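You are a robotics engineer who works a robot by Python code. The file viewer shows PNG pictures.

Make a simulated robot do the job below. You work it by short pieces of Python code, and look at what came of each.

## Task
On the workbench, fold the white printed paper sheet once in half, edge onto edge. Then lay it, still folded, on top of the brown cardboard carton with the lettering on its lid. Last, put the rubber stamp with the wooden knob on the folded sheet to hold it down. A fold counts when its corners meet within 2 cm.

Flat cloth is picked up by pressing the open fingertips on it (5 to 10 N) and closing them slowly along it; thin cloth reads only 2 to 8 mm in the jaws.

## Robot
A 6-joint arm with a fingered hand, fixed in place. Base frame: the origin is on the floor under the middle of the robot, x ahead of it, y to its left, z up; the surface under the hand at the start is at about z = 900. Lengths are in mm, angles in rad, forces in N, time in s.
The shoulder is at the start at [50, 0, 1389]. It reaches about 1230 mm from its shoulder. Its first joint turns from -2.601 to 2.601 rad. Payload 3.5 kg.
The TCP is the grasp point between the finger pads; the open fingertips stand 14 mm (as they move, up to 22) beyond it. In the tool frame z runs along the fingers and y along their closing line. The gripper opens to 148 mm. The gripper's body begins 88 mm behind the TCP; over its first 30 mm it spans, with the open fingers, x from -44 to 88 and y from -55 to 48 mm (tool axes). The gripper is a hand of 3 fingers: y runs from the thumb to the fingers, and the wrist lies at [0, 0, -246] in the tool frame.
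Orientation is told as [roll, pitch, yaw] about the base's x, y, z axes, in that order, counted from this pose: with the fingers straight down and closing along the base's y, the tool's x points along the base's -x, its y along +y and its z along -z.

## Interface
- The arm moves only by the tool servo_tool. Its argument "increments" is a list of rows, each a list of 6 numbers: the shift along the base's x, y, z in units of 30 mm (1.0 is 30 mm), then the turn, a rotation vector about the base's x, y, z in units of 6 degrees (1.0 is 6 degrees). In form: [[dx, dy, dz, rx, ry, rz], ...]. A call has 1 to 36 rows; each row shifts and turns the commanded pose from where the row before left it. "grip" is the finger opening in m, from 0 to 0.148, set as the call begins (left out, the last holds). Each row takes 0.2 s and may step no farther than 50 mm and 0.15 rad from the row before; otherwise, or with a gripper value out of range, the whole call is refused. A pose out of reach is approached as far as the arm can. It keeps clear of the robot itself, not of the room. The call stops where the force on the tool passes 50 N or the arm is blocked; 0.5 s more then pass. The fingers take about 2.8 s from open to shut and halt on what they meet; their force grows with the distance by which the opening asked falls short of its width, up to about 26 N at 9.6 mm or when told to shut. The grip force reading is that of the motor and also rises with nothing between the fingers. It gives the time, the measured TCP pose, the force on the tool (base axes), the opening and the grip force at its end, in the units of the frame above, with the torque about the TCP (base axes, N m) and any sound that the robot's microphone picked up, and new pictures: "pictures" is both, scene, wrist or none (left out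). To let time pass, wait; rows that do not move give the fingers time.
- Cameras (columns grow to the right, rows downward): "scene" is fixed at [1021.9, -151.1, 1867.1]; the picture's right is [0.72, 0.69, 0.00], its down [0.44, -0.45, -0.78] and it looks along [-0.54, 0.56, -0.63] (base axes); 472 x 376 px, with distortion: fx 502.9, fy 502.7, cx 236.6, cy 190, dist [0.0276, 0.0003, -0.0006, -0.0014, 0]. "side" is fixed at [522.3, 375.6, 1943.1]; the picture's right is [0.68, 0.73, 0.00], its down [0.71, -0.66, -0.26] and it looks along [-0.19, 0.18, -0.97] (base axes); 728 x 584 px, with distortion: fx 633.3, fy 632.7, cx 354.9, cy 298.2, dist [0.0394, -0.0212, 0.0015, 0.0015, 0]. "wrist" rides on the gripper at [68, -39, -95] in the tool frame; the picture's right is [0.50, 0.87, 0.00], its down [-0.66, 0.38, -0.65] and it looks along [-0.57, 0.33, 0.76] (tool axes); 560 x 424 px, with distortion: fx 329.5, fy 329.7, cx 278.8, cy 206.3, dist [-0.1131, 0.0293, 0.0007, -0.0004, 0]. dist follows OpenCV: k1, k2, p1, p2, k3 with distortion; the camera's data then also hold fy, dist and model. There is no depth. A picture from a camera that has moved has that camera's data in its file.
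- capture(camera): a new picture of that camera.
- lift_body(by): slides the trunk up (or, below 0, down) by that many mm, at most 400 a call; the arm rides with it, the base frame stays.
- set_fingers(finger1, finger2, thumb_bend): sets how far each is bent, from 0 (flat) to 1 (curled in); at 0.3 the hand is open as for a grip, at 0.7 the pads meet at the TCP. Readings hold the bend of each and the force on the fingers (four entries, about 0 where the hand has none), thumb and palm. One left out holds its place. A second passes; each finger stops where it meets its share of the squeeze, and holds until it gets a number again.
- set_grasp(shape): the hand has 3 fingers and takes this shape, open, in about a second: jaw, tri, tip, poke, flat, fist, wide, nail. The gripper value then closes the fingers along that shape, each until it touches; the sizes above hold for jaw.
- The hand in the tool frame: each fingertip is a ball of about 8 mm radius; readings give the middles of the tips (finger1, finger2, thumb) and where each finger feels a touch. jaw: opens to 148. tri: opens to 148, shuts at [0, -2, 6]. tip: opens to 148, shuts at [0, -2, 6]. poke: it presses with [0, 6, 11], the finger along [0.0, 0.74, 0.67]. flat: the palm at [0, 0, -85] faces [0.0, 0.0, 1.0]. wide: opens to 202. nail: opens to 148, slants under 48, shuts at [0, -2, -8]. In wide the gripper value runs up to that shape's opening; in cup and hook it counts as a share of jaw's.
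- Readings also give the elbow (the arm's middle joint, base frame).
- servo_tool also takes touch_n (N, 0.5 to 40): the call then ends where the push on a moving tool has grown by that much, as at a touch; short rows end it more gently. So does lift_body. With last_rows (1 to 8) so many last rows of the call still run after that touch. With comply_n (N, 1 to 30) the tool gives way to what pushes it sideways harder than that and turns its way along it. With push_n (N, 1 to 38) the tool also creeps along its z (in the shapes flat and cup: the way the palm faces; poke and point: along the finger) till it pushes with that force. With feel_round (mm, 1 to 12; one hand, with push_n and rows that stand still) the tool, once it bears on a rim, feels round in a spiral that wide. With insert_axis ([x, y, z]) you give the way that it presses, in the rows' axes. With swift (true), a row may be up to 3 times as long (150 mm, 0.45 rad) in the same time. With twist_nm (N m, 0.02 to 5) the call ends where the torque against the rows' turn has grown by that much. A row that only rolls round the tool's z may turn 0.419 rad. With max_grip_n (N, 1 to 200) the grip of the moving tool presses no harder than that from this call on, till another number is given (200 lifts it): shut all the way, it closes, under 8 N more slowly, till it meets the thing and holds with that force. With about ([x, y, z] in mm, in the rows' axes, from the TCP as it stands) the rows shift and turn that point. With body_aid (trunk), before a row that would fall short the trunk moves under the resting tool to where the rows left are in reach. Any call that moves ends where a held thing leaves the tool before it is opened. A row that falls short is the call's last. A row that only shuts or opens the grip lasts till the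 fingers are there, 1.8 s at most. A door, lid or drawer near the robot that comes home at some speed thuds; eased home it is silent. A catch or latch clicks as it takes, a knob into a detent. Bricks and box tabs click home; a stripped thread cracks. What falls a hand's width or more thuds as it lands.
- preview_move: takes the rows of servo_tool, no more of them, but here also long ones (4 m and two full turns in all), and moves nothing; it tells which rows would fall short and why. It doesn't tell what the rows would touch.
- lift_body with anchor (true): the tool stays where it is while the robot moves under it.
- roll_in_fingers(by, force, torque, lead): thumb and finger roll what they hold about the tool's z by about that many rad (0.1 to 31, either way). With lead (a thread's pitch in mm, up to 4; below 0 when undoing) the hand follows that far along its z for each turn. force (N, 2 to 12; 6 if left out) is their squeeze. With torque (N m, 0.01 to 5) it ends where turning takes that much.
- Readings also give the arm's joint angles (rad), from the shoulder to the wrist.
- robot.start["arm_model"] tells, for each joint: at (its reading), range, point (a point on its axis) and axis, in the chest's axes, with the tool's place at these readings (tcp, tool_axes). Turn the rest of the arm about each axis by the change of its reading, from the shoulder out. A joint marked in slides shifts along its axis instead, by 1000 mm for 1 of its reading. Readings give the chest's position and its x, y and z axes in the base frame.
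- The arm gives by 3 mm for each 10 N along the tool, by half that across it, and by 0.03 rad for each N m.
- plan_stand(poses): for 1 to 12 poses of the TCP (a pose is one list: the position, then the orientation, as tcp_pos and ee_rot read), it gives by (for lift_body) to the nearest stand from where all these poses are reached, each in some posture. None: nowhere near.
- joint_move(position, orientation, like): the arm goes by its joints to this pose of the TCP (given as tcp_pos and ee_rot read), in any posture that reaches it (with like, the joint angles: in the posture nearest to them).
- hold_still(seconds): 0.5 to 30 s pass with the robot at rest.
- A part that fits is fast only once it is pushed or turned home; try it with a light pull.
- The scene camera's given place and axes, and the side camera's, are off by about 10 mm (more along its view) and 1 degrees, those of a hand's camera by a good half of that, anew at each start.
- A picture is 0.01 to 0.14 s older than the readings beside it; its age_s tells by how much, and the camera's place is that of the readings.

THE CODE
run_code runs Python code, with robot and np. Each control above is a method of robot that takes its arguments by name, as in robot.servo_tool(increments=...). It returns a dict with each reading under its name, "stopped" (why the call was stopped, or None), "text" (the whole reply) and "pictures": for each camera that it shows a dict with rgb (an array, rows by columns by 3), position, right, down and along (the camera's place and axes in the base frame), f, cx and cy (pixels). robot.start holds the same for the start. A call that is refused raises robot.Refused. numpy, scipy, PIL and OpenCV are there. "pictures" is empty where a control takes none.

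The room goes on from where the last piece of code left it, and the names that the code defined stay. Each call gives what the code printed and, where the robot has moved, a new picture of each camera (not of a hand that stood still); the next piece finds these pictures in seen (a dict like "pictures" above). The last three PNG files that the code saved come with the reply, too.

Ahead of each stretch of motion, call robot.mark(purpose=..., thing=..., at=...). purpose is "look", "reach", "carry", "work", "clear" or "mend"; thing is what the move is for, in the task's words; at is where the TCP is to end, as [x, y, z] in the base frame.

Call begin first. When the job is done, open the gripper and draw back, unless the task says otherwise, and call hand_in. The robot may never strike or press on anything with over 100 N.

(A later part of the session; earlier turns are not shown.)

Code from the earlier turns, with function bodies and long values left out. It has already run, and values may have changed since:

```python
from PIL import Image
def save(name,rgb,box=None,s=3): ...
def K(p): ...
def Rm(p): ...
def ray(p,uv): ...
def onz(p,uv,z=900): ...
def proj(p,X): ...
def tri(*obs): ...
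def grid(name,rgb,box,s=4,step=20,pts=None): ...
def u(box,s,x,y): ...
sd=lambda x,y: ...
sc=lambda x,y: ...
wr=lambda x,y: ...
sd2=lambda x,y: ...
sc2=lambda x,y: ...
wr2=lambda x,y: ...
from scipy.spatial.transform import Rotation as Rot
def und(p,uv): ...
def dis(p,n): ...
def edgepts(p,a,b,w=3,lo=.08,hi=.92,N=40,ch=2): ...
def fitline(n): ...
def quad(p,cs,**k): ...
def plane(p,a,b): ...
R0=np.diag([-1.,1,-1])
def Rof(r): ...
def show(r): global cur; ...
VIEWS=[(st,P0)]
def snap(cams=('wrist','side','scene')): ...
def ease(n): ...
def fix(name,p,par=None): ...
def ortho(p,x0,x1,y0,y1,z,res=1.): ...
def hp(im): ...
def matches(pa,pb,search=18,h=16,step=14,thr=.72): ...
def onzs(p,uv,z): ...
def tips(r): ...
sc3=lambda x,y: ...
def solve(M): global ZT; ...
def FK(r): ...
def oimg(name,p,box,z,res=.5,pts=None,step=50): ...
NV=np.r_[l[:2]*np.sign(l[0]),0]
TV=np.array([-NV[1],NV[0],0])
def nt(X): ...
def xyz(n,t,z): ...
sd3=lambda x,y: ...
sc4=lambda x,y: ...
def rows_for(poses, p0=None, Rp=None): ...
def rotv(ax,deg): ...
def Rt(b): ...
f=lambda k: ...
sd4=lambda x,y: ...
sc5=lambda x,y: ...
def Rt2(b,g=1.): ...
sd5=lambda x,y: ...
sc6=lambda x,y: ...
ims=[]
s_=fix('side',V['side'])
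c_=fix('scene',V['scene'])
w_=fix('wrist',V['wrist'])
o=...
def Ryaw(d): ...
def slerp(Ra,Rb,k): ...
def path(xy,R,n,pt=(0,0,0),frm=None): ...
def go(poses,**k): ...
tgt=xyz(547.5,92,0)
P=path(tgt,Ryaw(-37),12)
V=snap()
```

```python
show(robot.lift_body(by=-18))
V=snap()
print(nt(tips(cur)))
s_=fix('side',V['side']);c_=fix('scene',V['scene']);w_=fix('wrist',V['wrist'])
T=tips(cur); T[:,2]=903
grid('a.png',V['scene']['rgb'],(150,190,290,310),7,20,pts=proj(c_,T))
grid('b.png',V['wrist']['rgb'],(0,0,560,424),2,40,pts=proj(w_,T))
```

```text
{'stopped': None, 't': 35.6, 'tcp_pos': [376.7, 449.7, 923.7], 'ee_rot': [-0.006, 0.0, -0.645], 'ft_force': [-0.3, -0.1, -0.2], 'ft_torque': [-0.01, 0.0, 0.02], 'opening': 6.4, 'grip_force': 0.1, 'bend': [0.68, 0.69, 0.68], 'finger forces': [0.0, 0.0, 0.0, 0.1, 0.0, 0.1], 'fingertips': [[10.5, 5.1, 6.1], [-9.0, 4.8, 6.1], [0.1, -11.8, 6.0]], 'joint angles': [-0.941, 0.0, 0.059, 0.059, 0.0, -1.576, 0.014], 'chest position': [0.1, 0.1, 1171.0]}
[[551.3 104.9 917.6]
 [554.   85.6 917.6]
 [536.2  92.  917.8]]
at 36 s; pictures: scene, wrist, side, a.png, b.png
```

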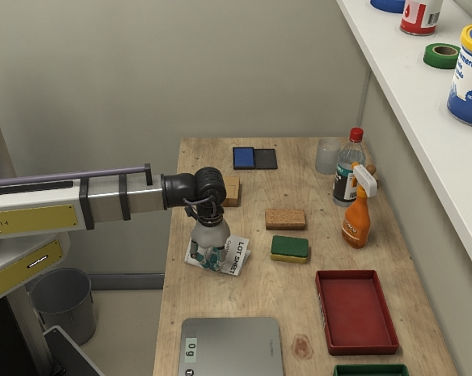

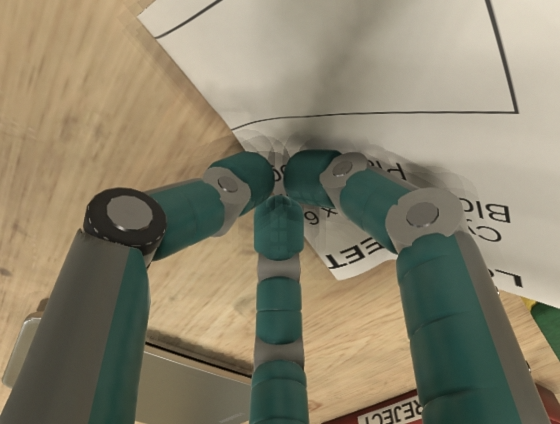

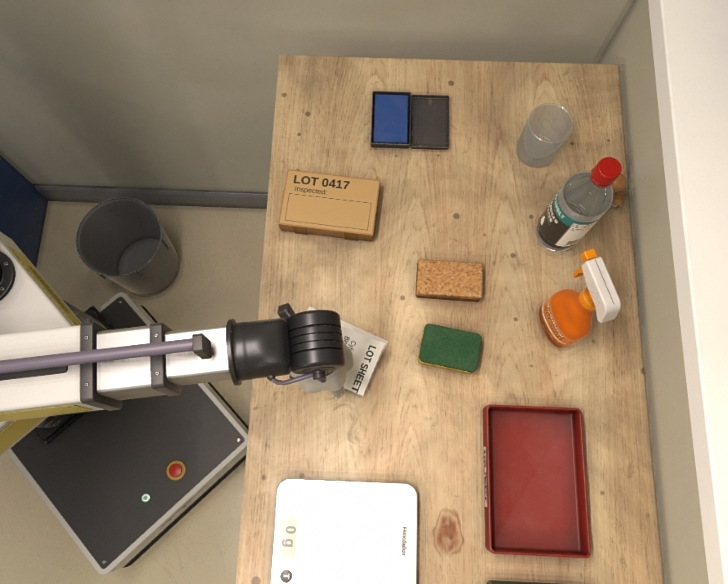

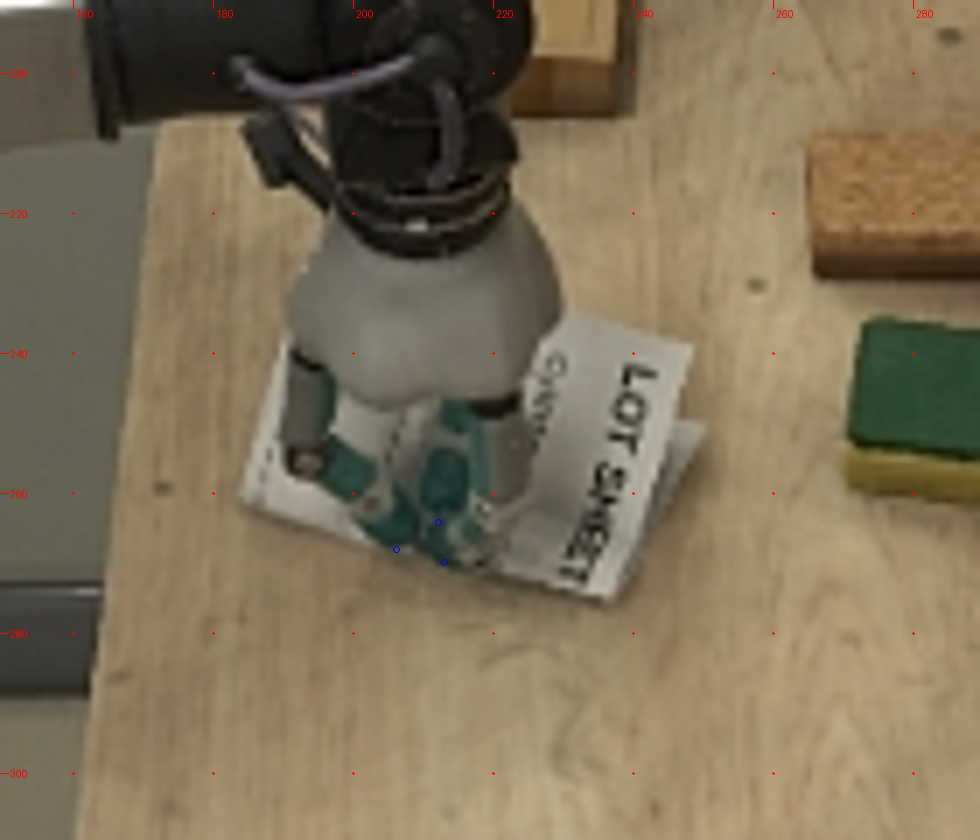

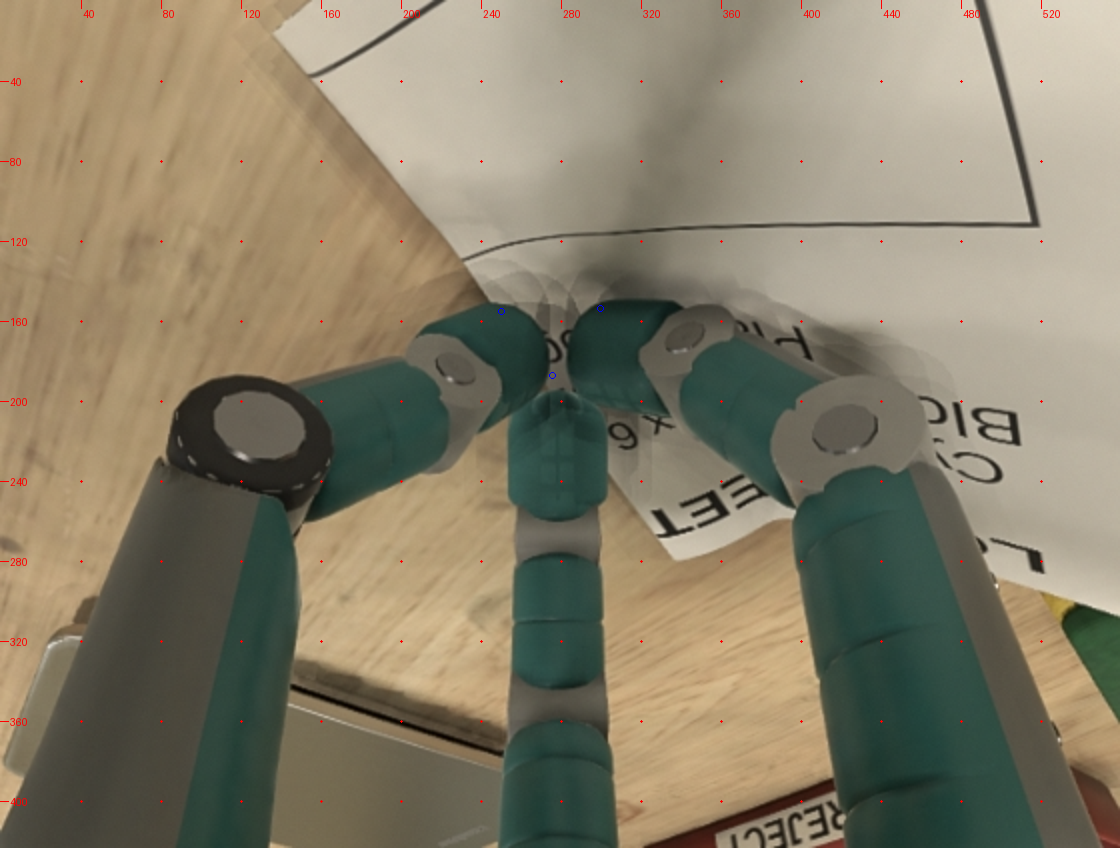

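```python
EO=rotv([0,0,1],-21)@TV; EF=rotv([0,0,1],-21)@NV
d=EO*4.5
show(robot.servo_tool(increments=[[d[0]/30,d[1]/30,0,0,0,0]]))
show(robot.lift_body(by=-10,touch_n=6))
show(robot.servo_tool(increments=[[0]*6]*5,push_n=14))
V=snap()
print(nt(tips(cur)))
grid('a.png',V['scene']['rgb'],(150,190,290,310),7,20)
```

```text
{'stopped': None, 't': 36.2, 'tcp_pos': [376.6, 454.6, 924.2], 'ee_rot': [-0.006, -0.002, -0.645], 'ft_force': [-0.6, 0.3, 0.6], 'ft_torque': [0.0, -0.03, 0.02], 'opening': 6.4, 'grip_force': 0.0, 'bend': [0.68, 0.69, 0.68], 'finger forces': [0.0, 0.1, 0.0, 0.1, 0.1, 0.0], 'fingertips': [[10.5, 5.1, 6.1], [-9.0, 4.8, 6.1], [0.1, -11.8, 6.0]], 'joint angles': [-0.948, 0.0, 0.059, 0.059, 0.0, -1.576, 0.021], "joints allow a turn about the tool's z of": [2.967, -2.967], 'chest position': [0.1, 0.2, 1171.5]}
{'stopped': None, 't': 37.4, 'tcp_pos': [376.8, 454.3, 915.4], 'ee_rot': [-0.005, 0.0, -0.645], 'ft_force': [0.4, 0.9, 1.3], 'ft_torque': [-0.02, -0.03, 0.01], 'opening': 6.5, 'grip_force': 0.1, 'bend': [0.69, 0.69, 0.68], 'finger forces': [0.0, 0.0, 0.1, 0.1, 0.1, 0.1], 'fingertips': [[10.5, 5.1, 6.1], [-9.0, 4.8, 6.1], [0.1, -11.8, 6.0]], 'joint angles': [-0.948, 0.0, 0.059, 0.059, 0.0, -1.574, 0.021], 'chest position': [-0.3, -0.4, 1161.1]}
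{'stopped': None, 't': 38.0, 'tcp_pos': [376.7, 454.3, 915.1], 'ee_rot': [-0.005, 0.0, -0.645], 'ft_force': [1.9, 0.7, 18.1], 'ft_torque': [0.06, -0.02, 0.01], 'opening': 7.1, 'grip_force': 0.0, 'bend': [0.69, 0.69, 0.68], 'finger forces': [0.0, 0.0, 0.0, 0.1, 0.1, 0.0], 'fingertips': [[10.5, 6.9, 5.7], [-10.1, 4.9, 6.6], [0.1, -11.8, 6.0]], 'joint angles': [-0.948, 0.0, 0.061, 0.061, 0.0, -1.574, 0.021], 'out of reach, approached as far as the arm can': "row 1 (row 1: the arm can't take that pose from this posture; short by 0.0 mm and 0.0 rad)", "joints allow a turn about the tool's z of": [2.967, -2.967], 'chest position': [-0.2, -1.3, 1159.9]}
[[556.3 108.5 909.4]
 [557.4  87.8 908.5]
 [539.4  95.3 909.2]]
at 38 s; pictures: scene, wrist, side, a.png
```

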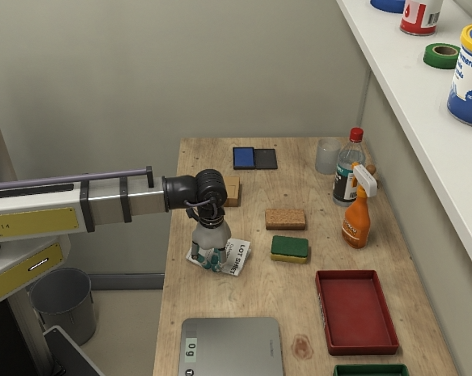

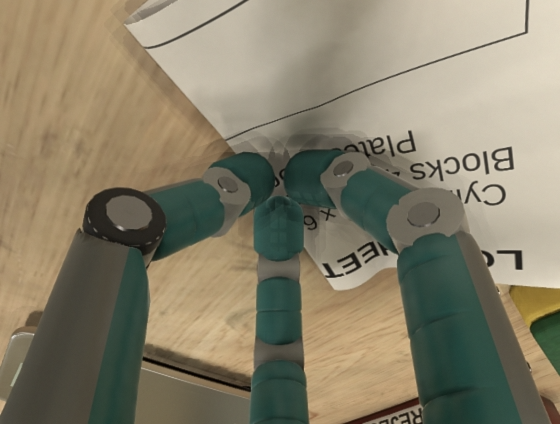

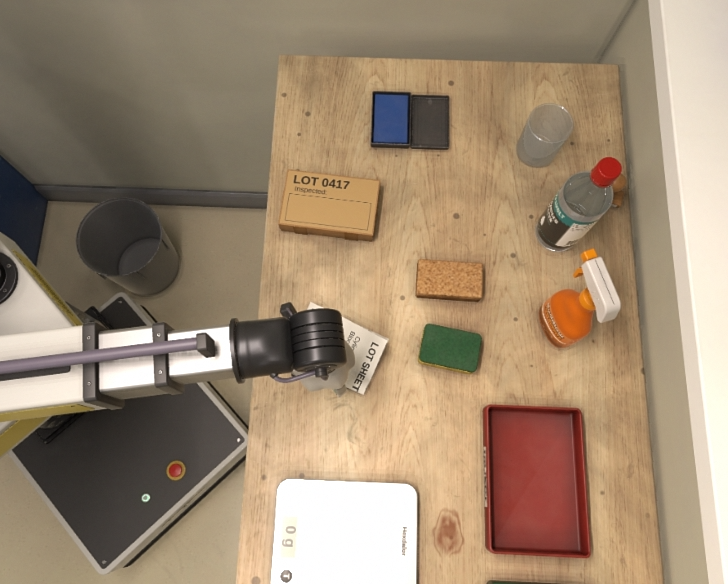

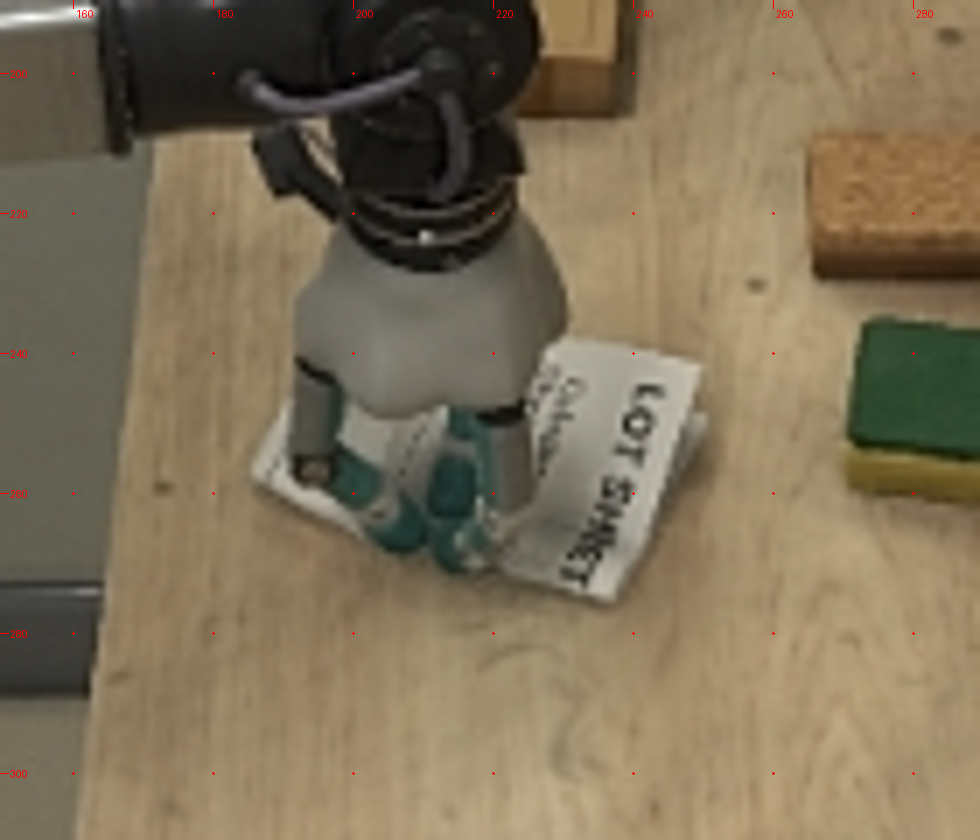

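```python
robot.mark(purpose='work',thing='white printed paper sheet',at=[365,481,915])
d=EO*3.0
show(robot.servo_tool(increments=[[d[0]/30,d[1]/30,0,0,0,0]]*5,grip=0.058))
V=snap()
print(nt(tips(cur)))
grid('a.png',V['scene']['rgb'],(150,190,290,310),7,20)
```

```text
{'stopped': None, 't': 39.5, 'tcp_pos': [370.5, 466.6, 916.5], 'ee_rot': [0.003, -0.006, -0.646], 'ft_force': [2.0, 0.6, 14.3], 'ft_torque': [0.2, -0.23, -0.05], 'opening': 64.6, 'grip_force': 21.3, 'bend': [0.5, 0.52, 0.54], 'finger forces': [0.0, 6.8, 0.0, 0.0, 0.1, 0.1], 'fingertips': [[39.2, 22.6, 4.8], [-36.5, 20.5, 6.3], [-0.1, -36.4, 5.7]], 'touch': [None, [-34.7, 22.4, 15.3], None], 'joint angles': [-0.972, 0.0, 0.063, 0.063, -0.005, -1.569, 0.045], "joints allow a turn about the tool's z of": [2.967, -2.967], 'chest position': [-0.0, -1.2, 1160.1]}
[[571.7 152.3 911.5]
 [581.1  77.2 910.5]
 [519.3 104.5 910.7]]
at 40 s; pictures: scene, wrist, side, a.png
```

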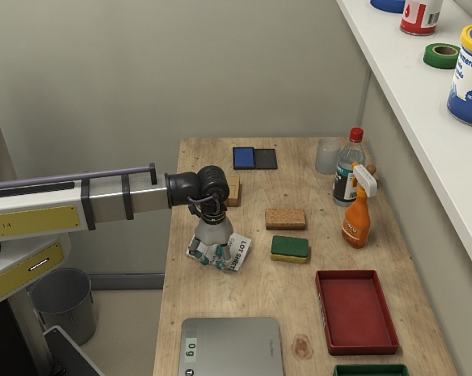

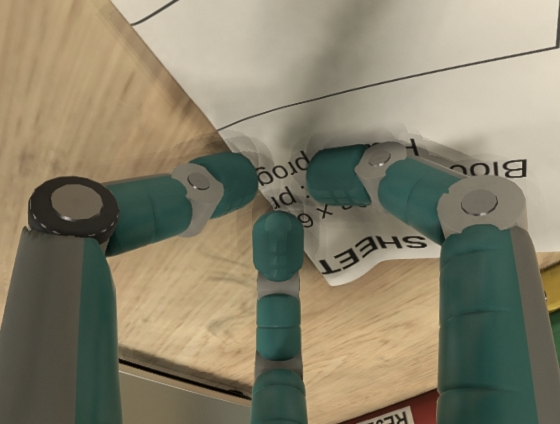

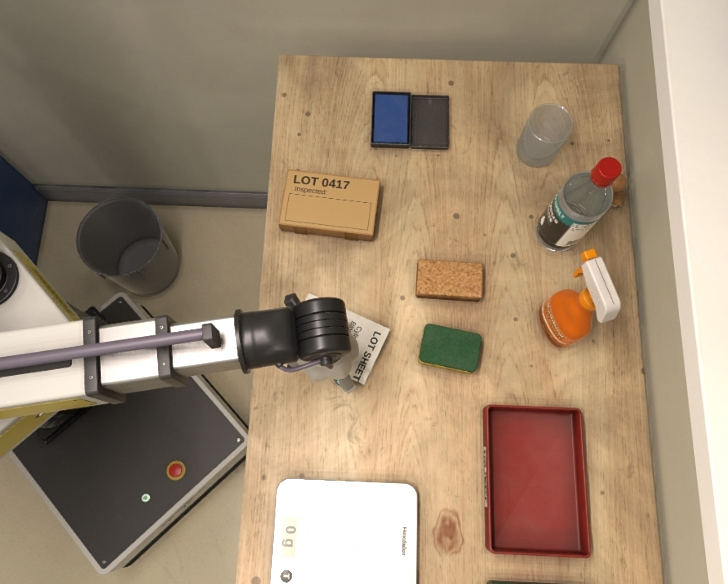

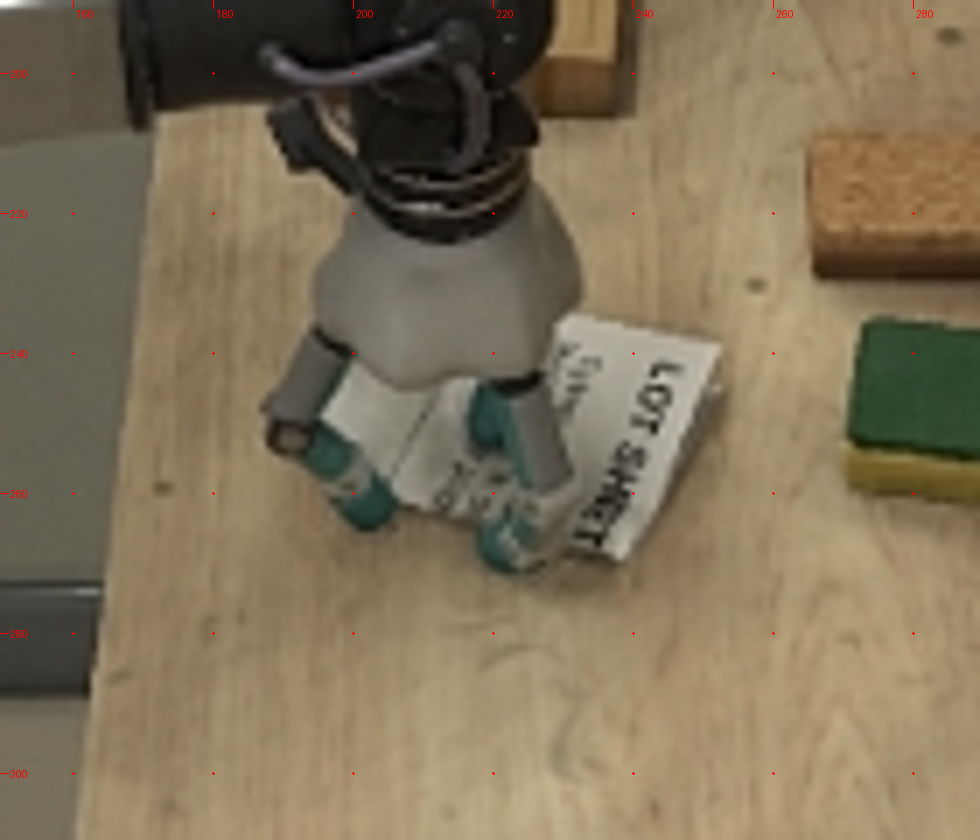

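```python
V=snap()
s_=fix('side',V['side']);c_=fix('scene',V['scene']);w_=fix('wrist',V['wrist'])
T=tips(cur); T[:,2]=903
grid('b.png',V['wrist']['rgb'],(0,0,560,424),2,40,pts=proj(w_,T))
grid('a.png',V['side']['rgb'],(260,270,420,410),6,20)
print(V['wrist']['age_s'])
```

```text
0.019
at 41 s; pictures: b.png, a.png
```

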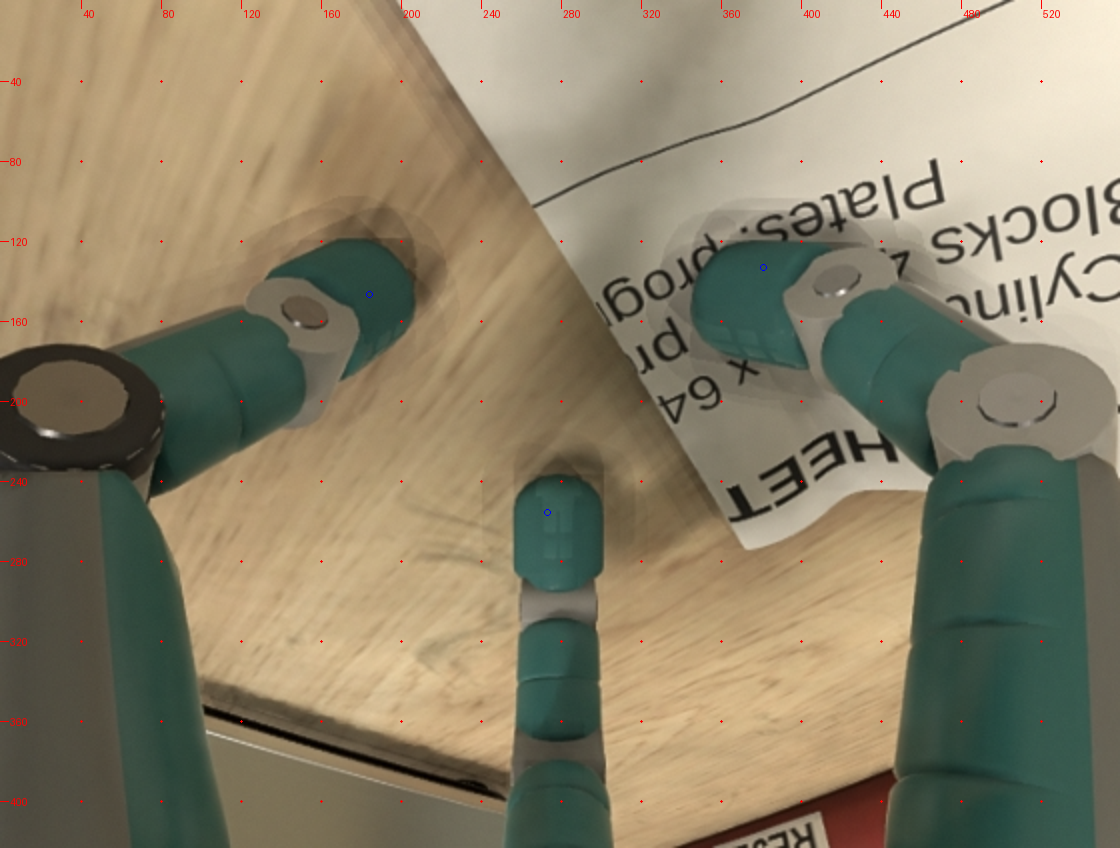

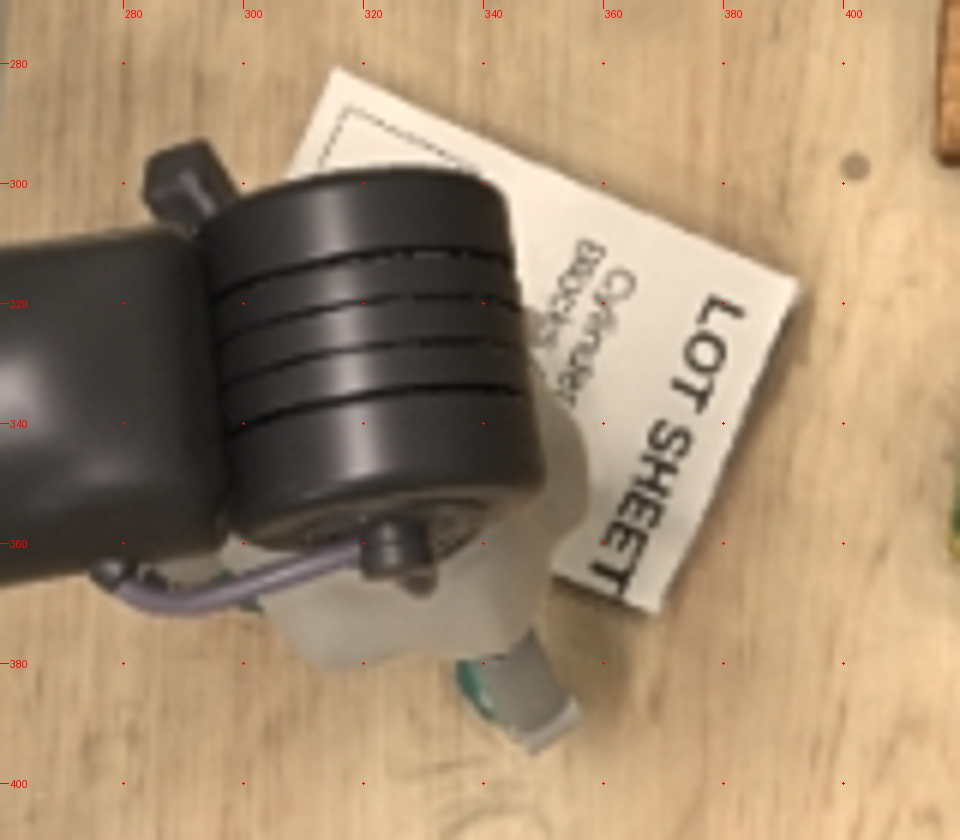

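```python
robot.mark(purpose='work',thing='white printed paper sheet',at=[370,467,956])
show(robot.lift_body(by=40))
V=snap()
print(nt(tips(cur)))
grid('a.png',V['scene']['rgb'],(150,190,290,310),7,20)
grid('b.png',V['wrist']['rgb'],(0,0,560,424),2,40)
grid('c.png',V['side']['rgb'],(260,270,420,410),6,20)
```

```text
{'stopped': None, 't': 41.6, 'tcp_pos': [369.8, 468.4, 955.5], 'ee_rot': [0.0, 0.0, -0.645], 'ft_force': [-0.2, 0.6, 0.8], 'ft_torque': [0.0, -0.01, -0.02], 'opening': 58.3, 'grip_force': 0.1, 'bend': [0.54, 0.54, 0.54], 'finger forces': [0.0, 0.0, 0.0, 0.0, 0.1, 0.1], 'fingertips': [[33.2, 18.1, 5.9], [-32.7, 19.4, 5.5], [-0.1, -36.4, 5.7]], 'joint angles': [-0.97, 0.0, 0.065, 0.065, 0.0, -1.573, 0.044], 'chest position': [0.6, -0.4, 1200.9]}
[[568.8 147.5 949.6]
 [580.2  82.6 950. ]
 [520.  106.3 949.8]]
at 42 s; pictures: scene, wrist, side, a.png, b.png, c.png
```

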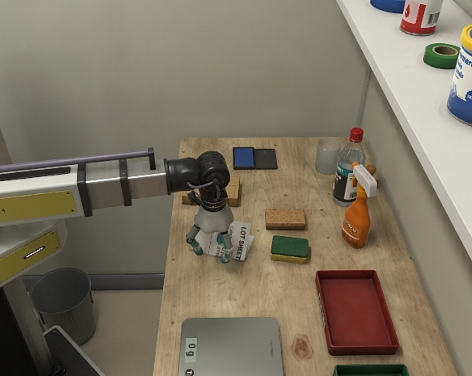

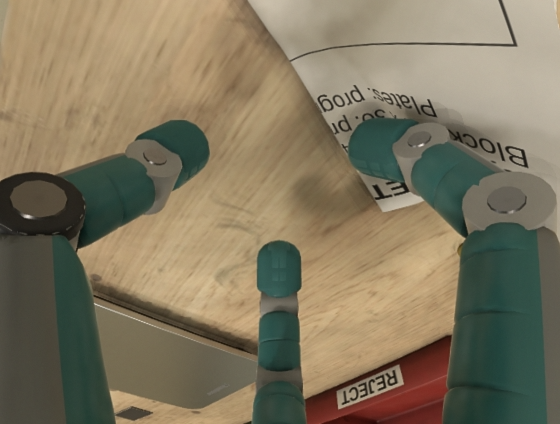

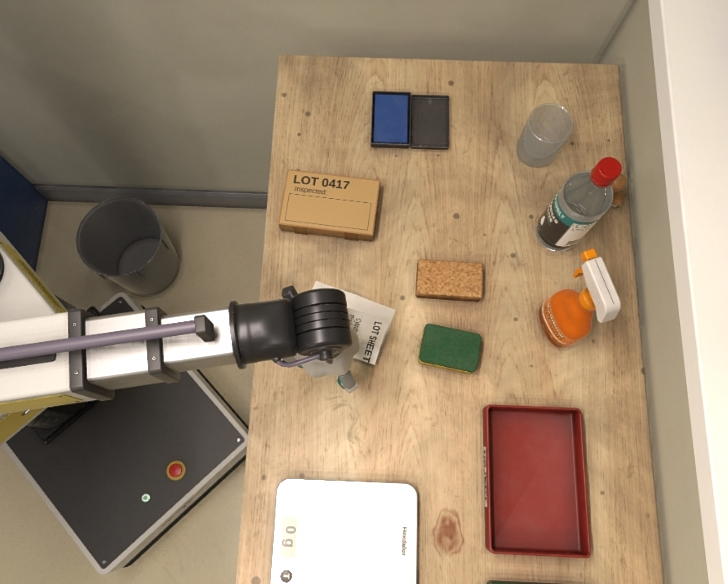

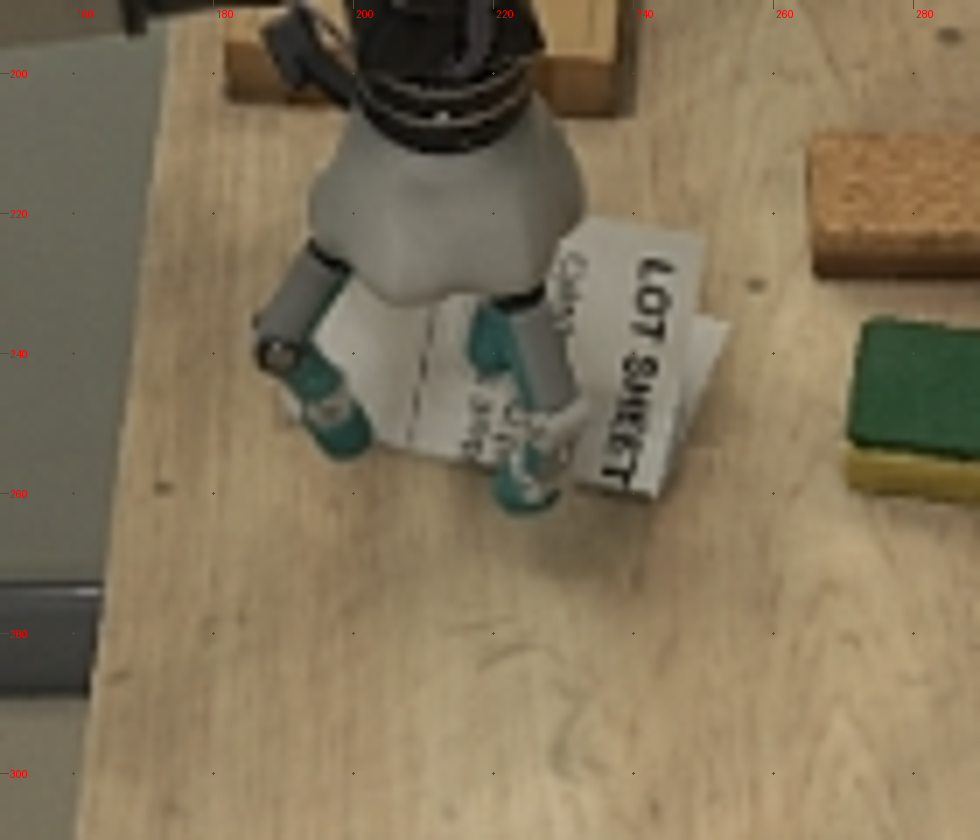

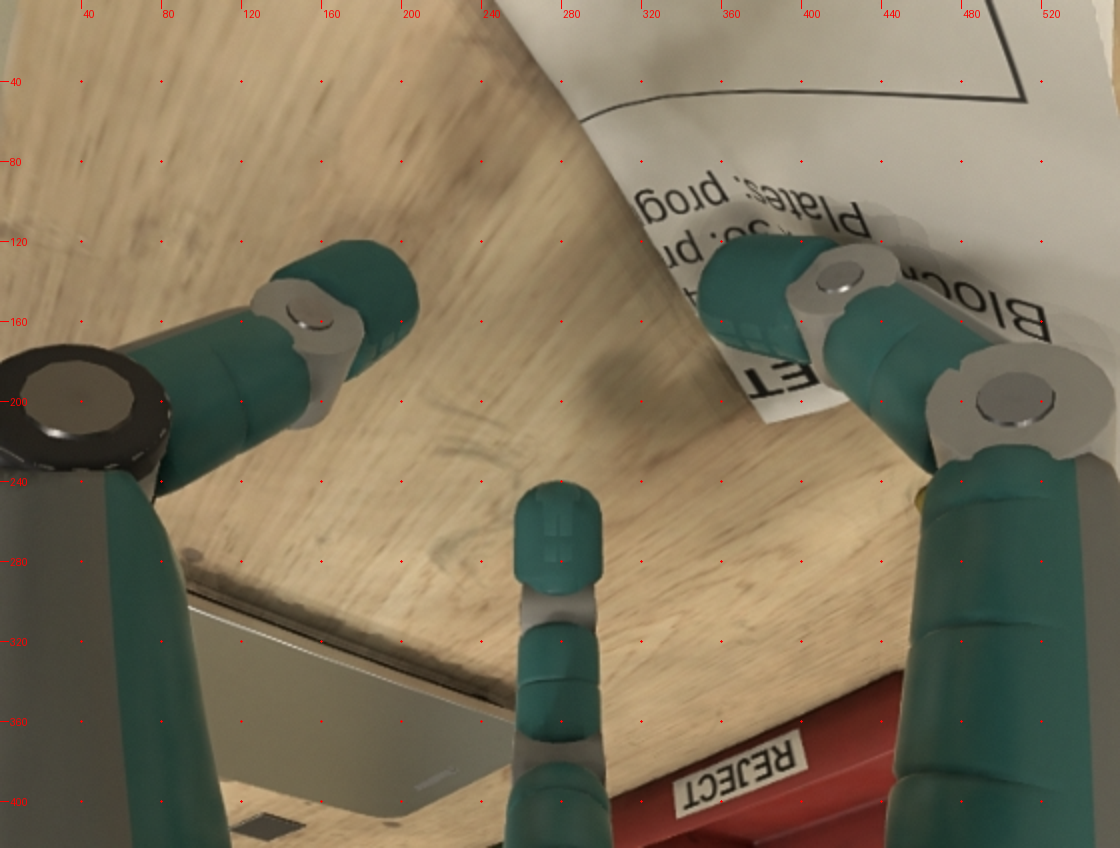

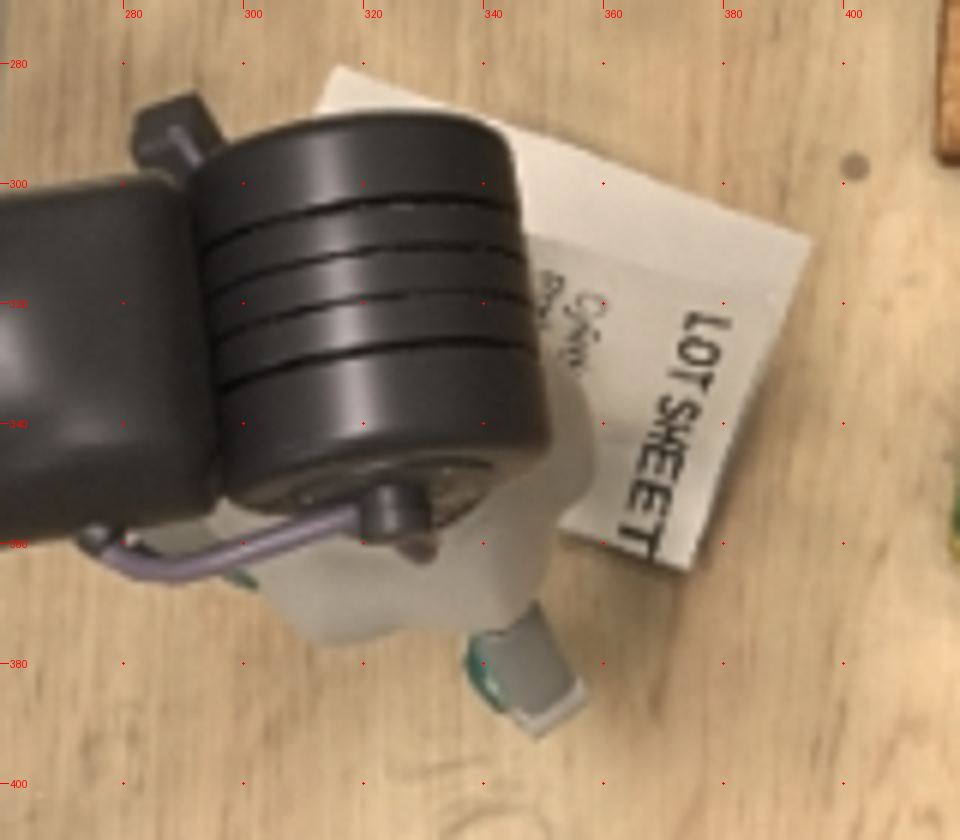

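```python
s_=fix('side',V['side']);c_=fix('scene',V['scene']);w_=fix('wrist',V['wrist'])
sd6=lambda x,y:u((260,270),6,x,y)
PT={}
for n,o in {'upper far':[(s_,sd6(778,297)),(c_,sc6(703,232))],
 'fold far':[(s_,sd6(691,571)),(c_,sc6(656,497)),(w_,(382,211))],'lower far':[(s_,sd6(811,239)),(c_,sc6(732,322))],
 'line at fold':[(c_,sc6(408,448)),(w_,(290,60))]}.items():
    X,e_=tri(*o); PT[n]=X; print(n,nt(X),e_)
print('lower near',nt(onz(s_,sd6(338,65),901)))
# rectangle corner on the top half: 98.5 mm from the fold along the printed line
o,d=ray(w_,(512,49.5))
for L in np.arange(60,140,10): X=o+d*L; print(L,nt(X),np.linalg.norm(X-PT['line at fold']).round(1))
print(nt(tips(cur)))
```

```text
upper far [650.2 172.4 985.1] [0.3, 0.3]
fold far [632.  112.8 907.8] [0.8, 0.5, 0.5]
lower far [664.7 211.3 901.2] [0.8, 0.8]
line at fold [539.4 143.2 903. ] [0.0, 0.0]
lower near [526.9 258.2 901. ]
60 [543.2 184.9 998.8] 104.6
70 [548.9 186.9 990.8] 98.6
80 [554.5 188.9 982.8] 93.2
90 [560.2 190.8 974.8] 88.6
100 [565.8 192.8 966.8] 85.0
110 [571.4 194.7 958.7] 82.4
120 [577.1 196.7 950.7] 81.0
130 [582.7 198.6 942.7] 80.8
[[568.8 147.5 949.6]
 [580.2  82.6 950. ]
 [520.  106.3 949.8]]
at 42 s; pictures: none, as the robot has not moved
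```

```python
def profile(w,pts,P0_,P1_):
    e=P1_-P0_; e[2]=0; e/=np.linalg.norm(e); nrm=np.array([-e[1],e[0],0]); out=[]
    for q in pts:
        o,d=ray(w,q); X=o+d*((P0_-o)@nrm)/(d@nrm); out.append(((X-P0_)@e,X[2]-900))
    return np.array(out)
g=np.asarray(w_['rgb']).astype(float).mean(2)
pts=[]
for x in range(294,508,12):
    y0=int(np.interp(x,[290,310,340,380,440,512],[60,52,47,45,47,49.5])); col=g[y0-5:y0+6,x]; wgt=np.clip(np.median(col)-col-10,0,None); pts.append((x,y0-5+(wgt*np.arange(11)).sum()/wgt.sum()))
ef=PT['lower far']-onz(s_,sd6(338,65),901); ef/=np.linalg.norm(ef); eo=np.array([-ef[1],ef[0],0])
pr=profile(w_,pts,PT['line at fold'].copy(),PT['line at fold']+eo*100)
dl=np.diff(pr,axis=0); print(np.c_[pr[1:],np.cumsum(np.linalg.norm(dl,axis=1)),np.degrees(np.arctan2(dl[:,1],dl[:,0]))])
```

```text
[[ 7.5  8.   6.6 33. ]
 [12.4 13.9 14.3 50.1]
 [16.8 19.5 21.5 51.5]
 [20.7 25.8 28.9 58.9]
 [24.2 31.7 35.8 59.6]
 [27.3 37.3 42.2 61. ]
 [30.  42.6 48.1 62.4]
 [32.4 47.8 53.8 64.9]
 [34.7 52.4 58.9 64. ]
 [36.7 56.7 63.7 64.9]
 [38.6 60.6 68.1 64.6]
 [40.2 64.4 72.2 66.1]
 [41.8 67.9 76.  65.5]
 [43.3 71.1 79.5 65.3]
 [44.6 74.1 82.8 66. ]
 [45.9 76.9 85.9 66. ]
 [47.1 79.4 88.7 64.8]]
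at 42 s; pictures: none, as the robot has not moved
```

```python
EO=rotv([0,0,1],-18.8)@TV; EF=rotv([0,0,1],-18.8)@NV
tgt=xyz(563.5,141,0); Rn=rotv(EF,-4)@Ryaw(25.5)
robot.mark(purpose='work',thing='white printed paper sheet',at=[368,467,916])
go(path(tgt,Rn,12,pt=(0,28.5,6)),grip=0.098)
V=snap()
print(nt(tips(cur)))
s_=fix('side',V['side']);c_=fix('scene',V['scene']);w_=fix('wrist',V['wrist'])
T=tips(cur); T[:,2]=903
grid('a.png',V['scene']['rgb'],(150,190,290,310),7,20,pts=proj(c_,T))
grid('b.png',V['wrist']['rgb'],(0,0,560,424),2,40,pts=proj(w_,T))
grid('c.png',V['side']['rgb'],(260,270,420,410),6,20)
```

```text
{'stopped': None, 't': 44.8, 'tcp_pos': [369.5, 467.4, 954.4], 'ee_rot': [-0.068, 0.002, 0.45], 'ft_force': [-0.2, -0.7, -0.4], 'ft_torque': [0.05, 0.0, -0.01], 'opening': 96.7, 'grip_force': 0.1, 'bend': [0.43, 0.44, 0.44], 'finger forces': [0.1, 0.0, 0.1, 0.0, 0.0, 0.0], 'fingertips': [[49.6, 27.5, 5.6], [-48.9, 28.5, 6.0], [0.1, -57.5, 5.8]], 'joint angles': [-0.998, 0.0, 0.068, 0.068, -0.058, -1.607, -1.023], "joints allow a turn about the tool's z of": [4.014, -1.92], 'chest position': [0.6, -0.5, 1200.8]}
[[516.6 152.9 947. ]
 [610.3 122.5 946.4]
 [536.7  56.7 952.5]]
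at 45 s; pictures: scene, wrist, side, a.png, b.png, c.png
```

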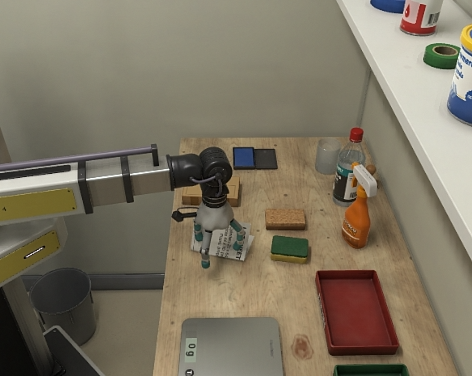

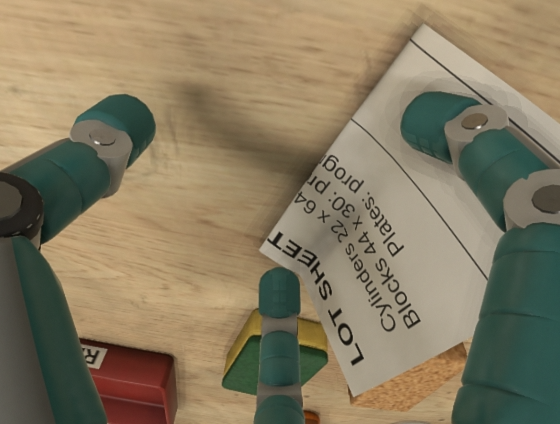

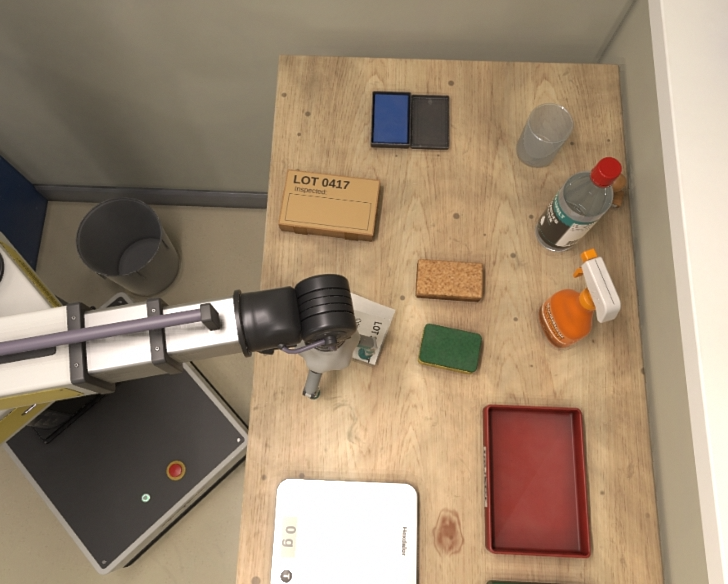

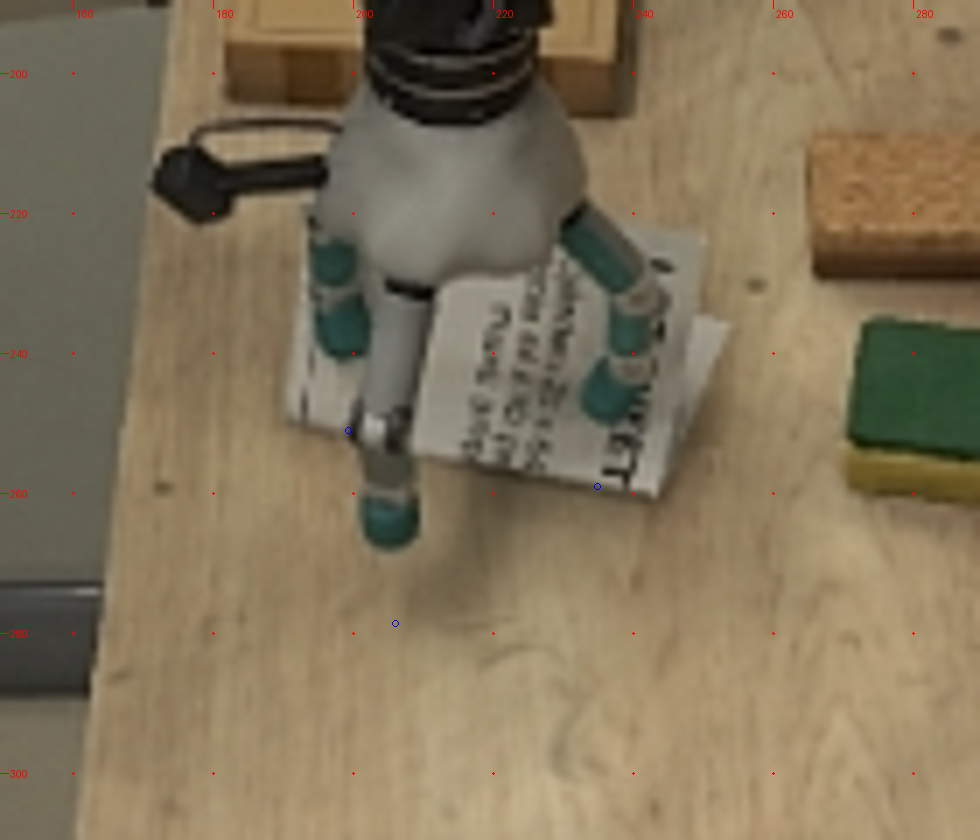

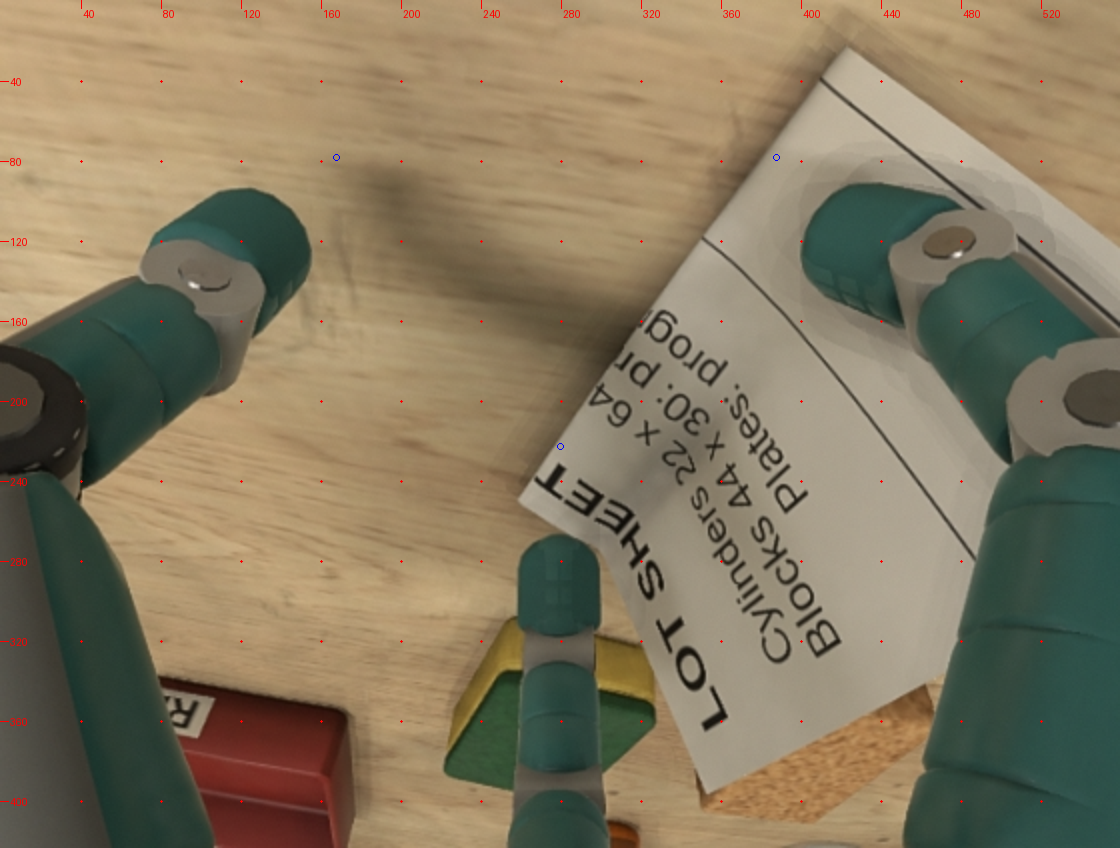

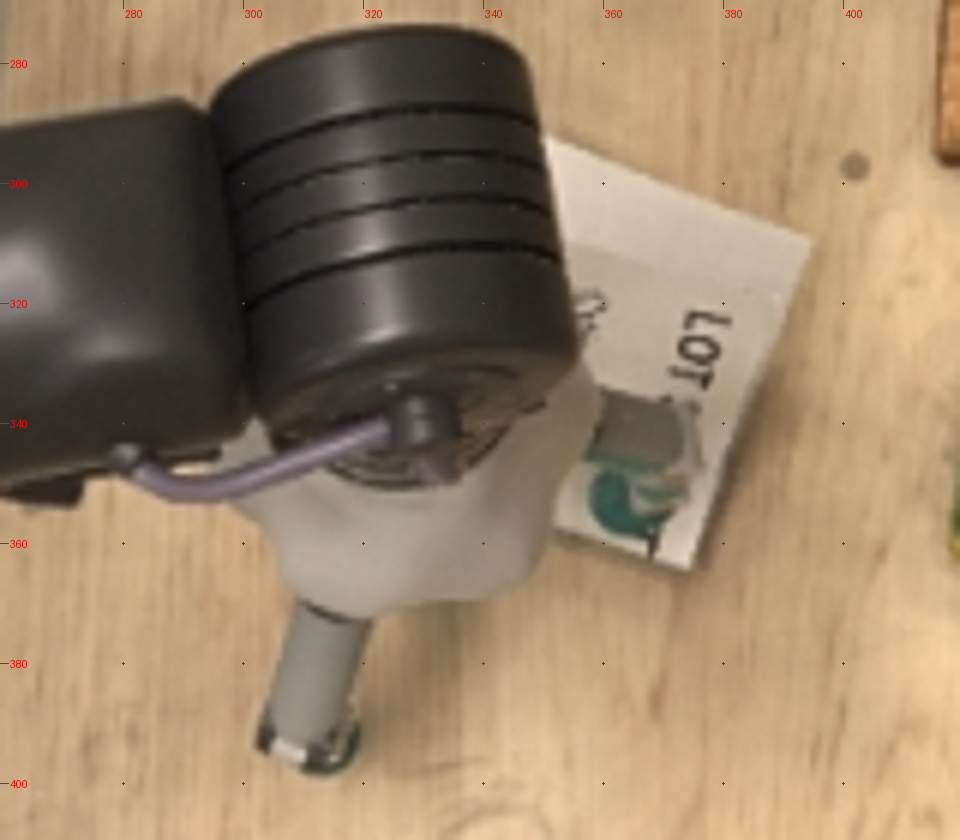

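```python
d=EO*3.5
show(robot.servo_tool(increments=[[d[0]/30,d[1]/30,0,0,0,0]]))
show(robot.lift_body(by=-28))
show(robot.lift_body(by=-13,touch_n=18))
V=snap()
print(nt(tips(cur)))
s_=fix('side',V['side']);c_=fix('scene',V['scene']);w_=fix('wrist',V['wrist'])
grid('a.png',V['scene']['rgb'],(150,190,290,310),7,20)
grid('b.png',V['wrist']['rgb'],(0,0,560,424),2,40)
```

```text
{'stopped': None, 't': 45.3, 'tcp_pos': [366.7, 473.3, 954.7], 'ee_rot': [-0.067, 0.002, 0.448], 'ft_force': [-0.8, 0.9, 0.6], 'ft_torque': [-0.02, 0.02, 0.0], 'opening': 96.7, 'grip_force': 0.0, 'bend': [0.43, 0.44, 0.44], 'finger forces': [0.0, 0.0, 0.0, 0.0, 0.0, 0.1], 'fingertips': [[49.6, 27.5, 5.6], [-48.9, 28.5, 6.0], [0.1, -57.5, 5.8]], 'joint angles': [-1.005, 0.0, 0.068, 0.068, -0.058, -1.607, -1.016], "joints allow a turn about the tool's z of": [4.014, -1.92], 'chest position': [0.5, -0.3, 1200.8]}
{'stopped': None, 't': 46.3, 'tcp_pos': [366.9, 472.9, 926.4], 'ee_rot': [-0.067, 0.002, 0.448], 'ft_force': [-0.7, 1.0, 0.0], 'ft_torque': [0.0, -0.03, 0.04], 'opening': 96.7, 'grip_force': 0.2, 'bend': [0.43, 0.44, 0.44], 'finger forces': [0.0, 0.0, 0.0, 0.1, 0.0, 0.0], 'fingertips': [[49.6, 27.5, 5.6], [-48.9, 28.5, 6.0], [0.1, -57.5, 5.8]], 'joint angles': [-1.005, 0.0, 0.068, 0.068, -0.058, -1.607, -1.016], 'chest position': [0.0, 0.4, 1171.6]}
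{'stopped': 'the force on the tool changed by as much as was asked; the commanded pose is now the measured one', 't': 48.0, 'tcp_pos': [366.7, 472.1, 916.6], 'ee_rot': [-0.046, 0.0, 0.448], 'ft_force': [-0.4, -1.1, 13.9], 'ft_torque': [0.39, 0.03, 0.05], 'opening': 97.4, 'grip_force': 0.0, 'bend': [0.44, 0.44, 0.44], 'finger forces': [0.1, 3.2, 0.1, 0.1, 0.1, 0.0], 'fingertips': [[50.4, 27.7, 6.1], [-49.5, 27.6, 6.7], [0.1, -57.5, 5.8]], 'touch': [None, [-48.8, 32.2, 15.1], None], 'joint angles': [-0.997, 0.0, 0.068, 0.068, -0.038, -1.597, -1.023], 'chest position': [-0.6, -1.0, 1161.3]}
[[517.4 158.8 909.2]
 [612.  126.8 908.6]
 [537.8  62.1 913.5]]
at 48 s; pictures: scene, wrist, side, a.png, b.png
```

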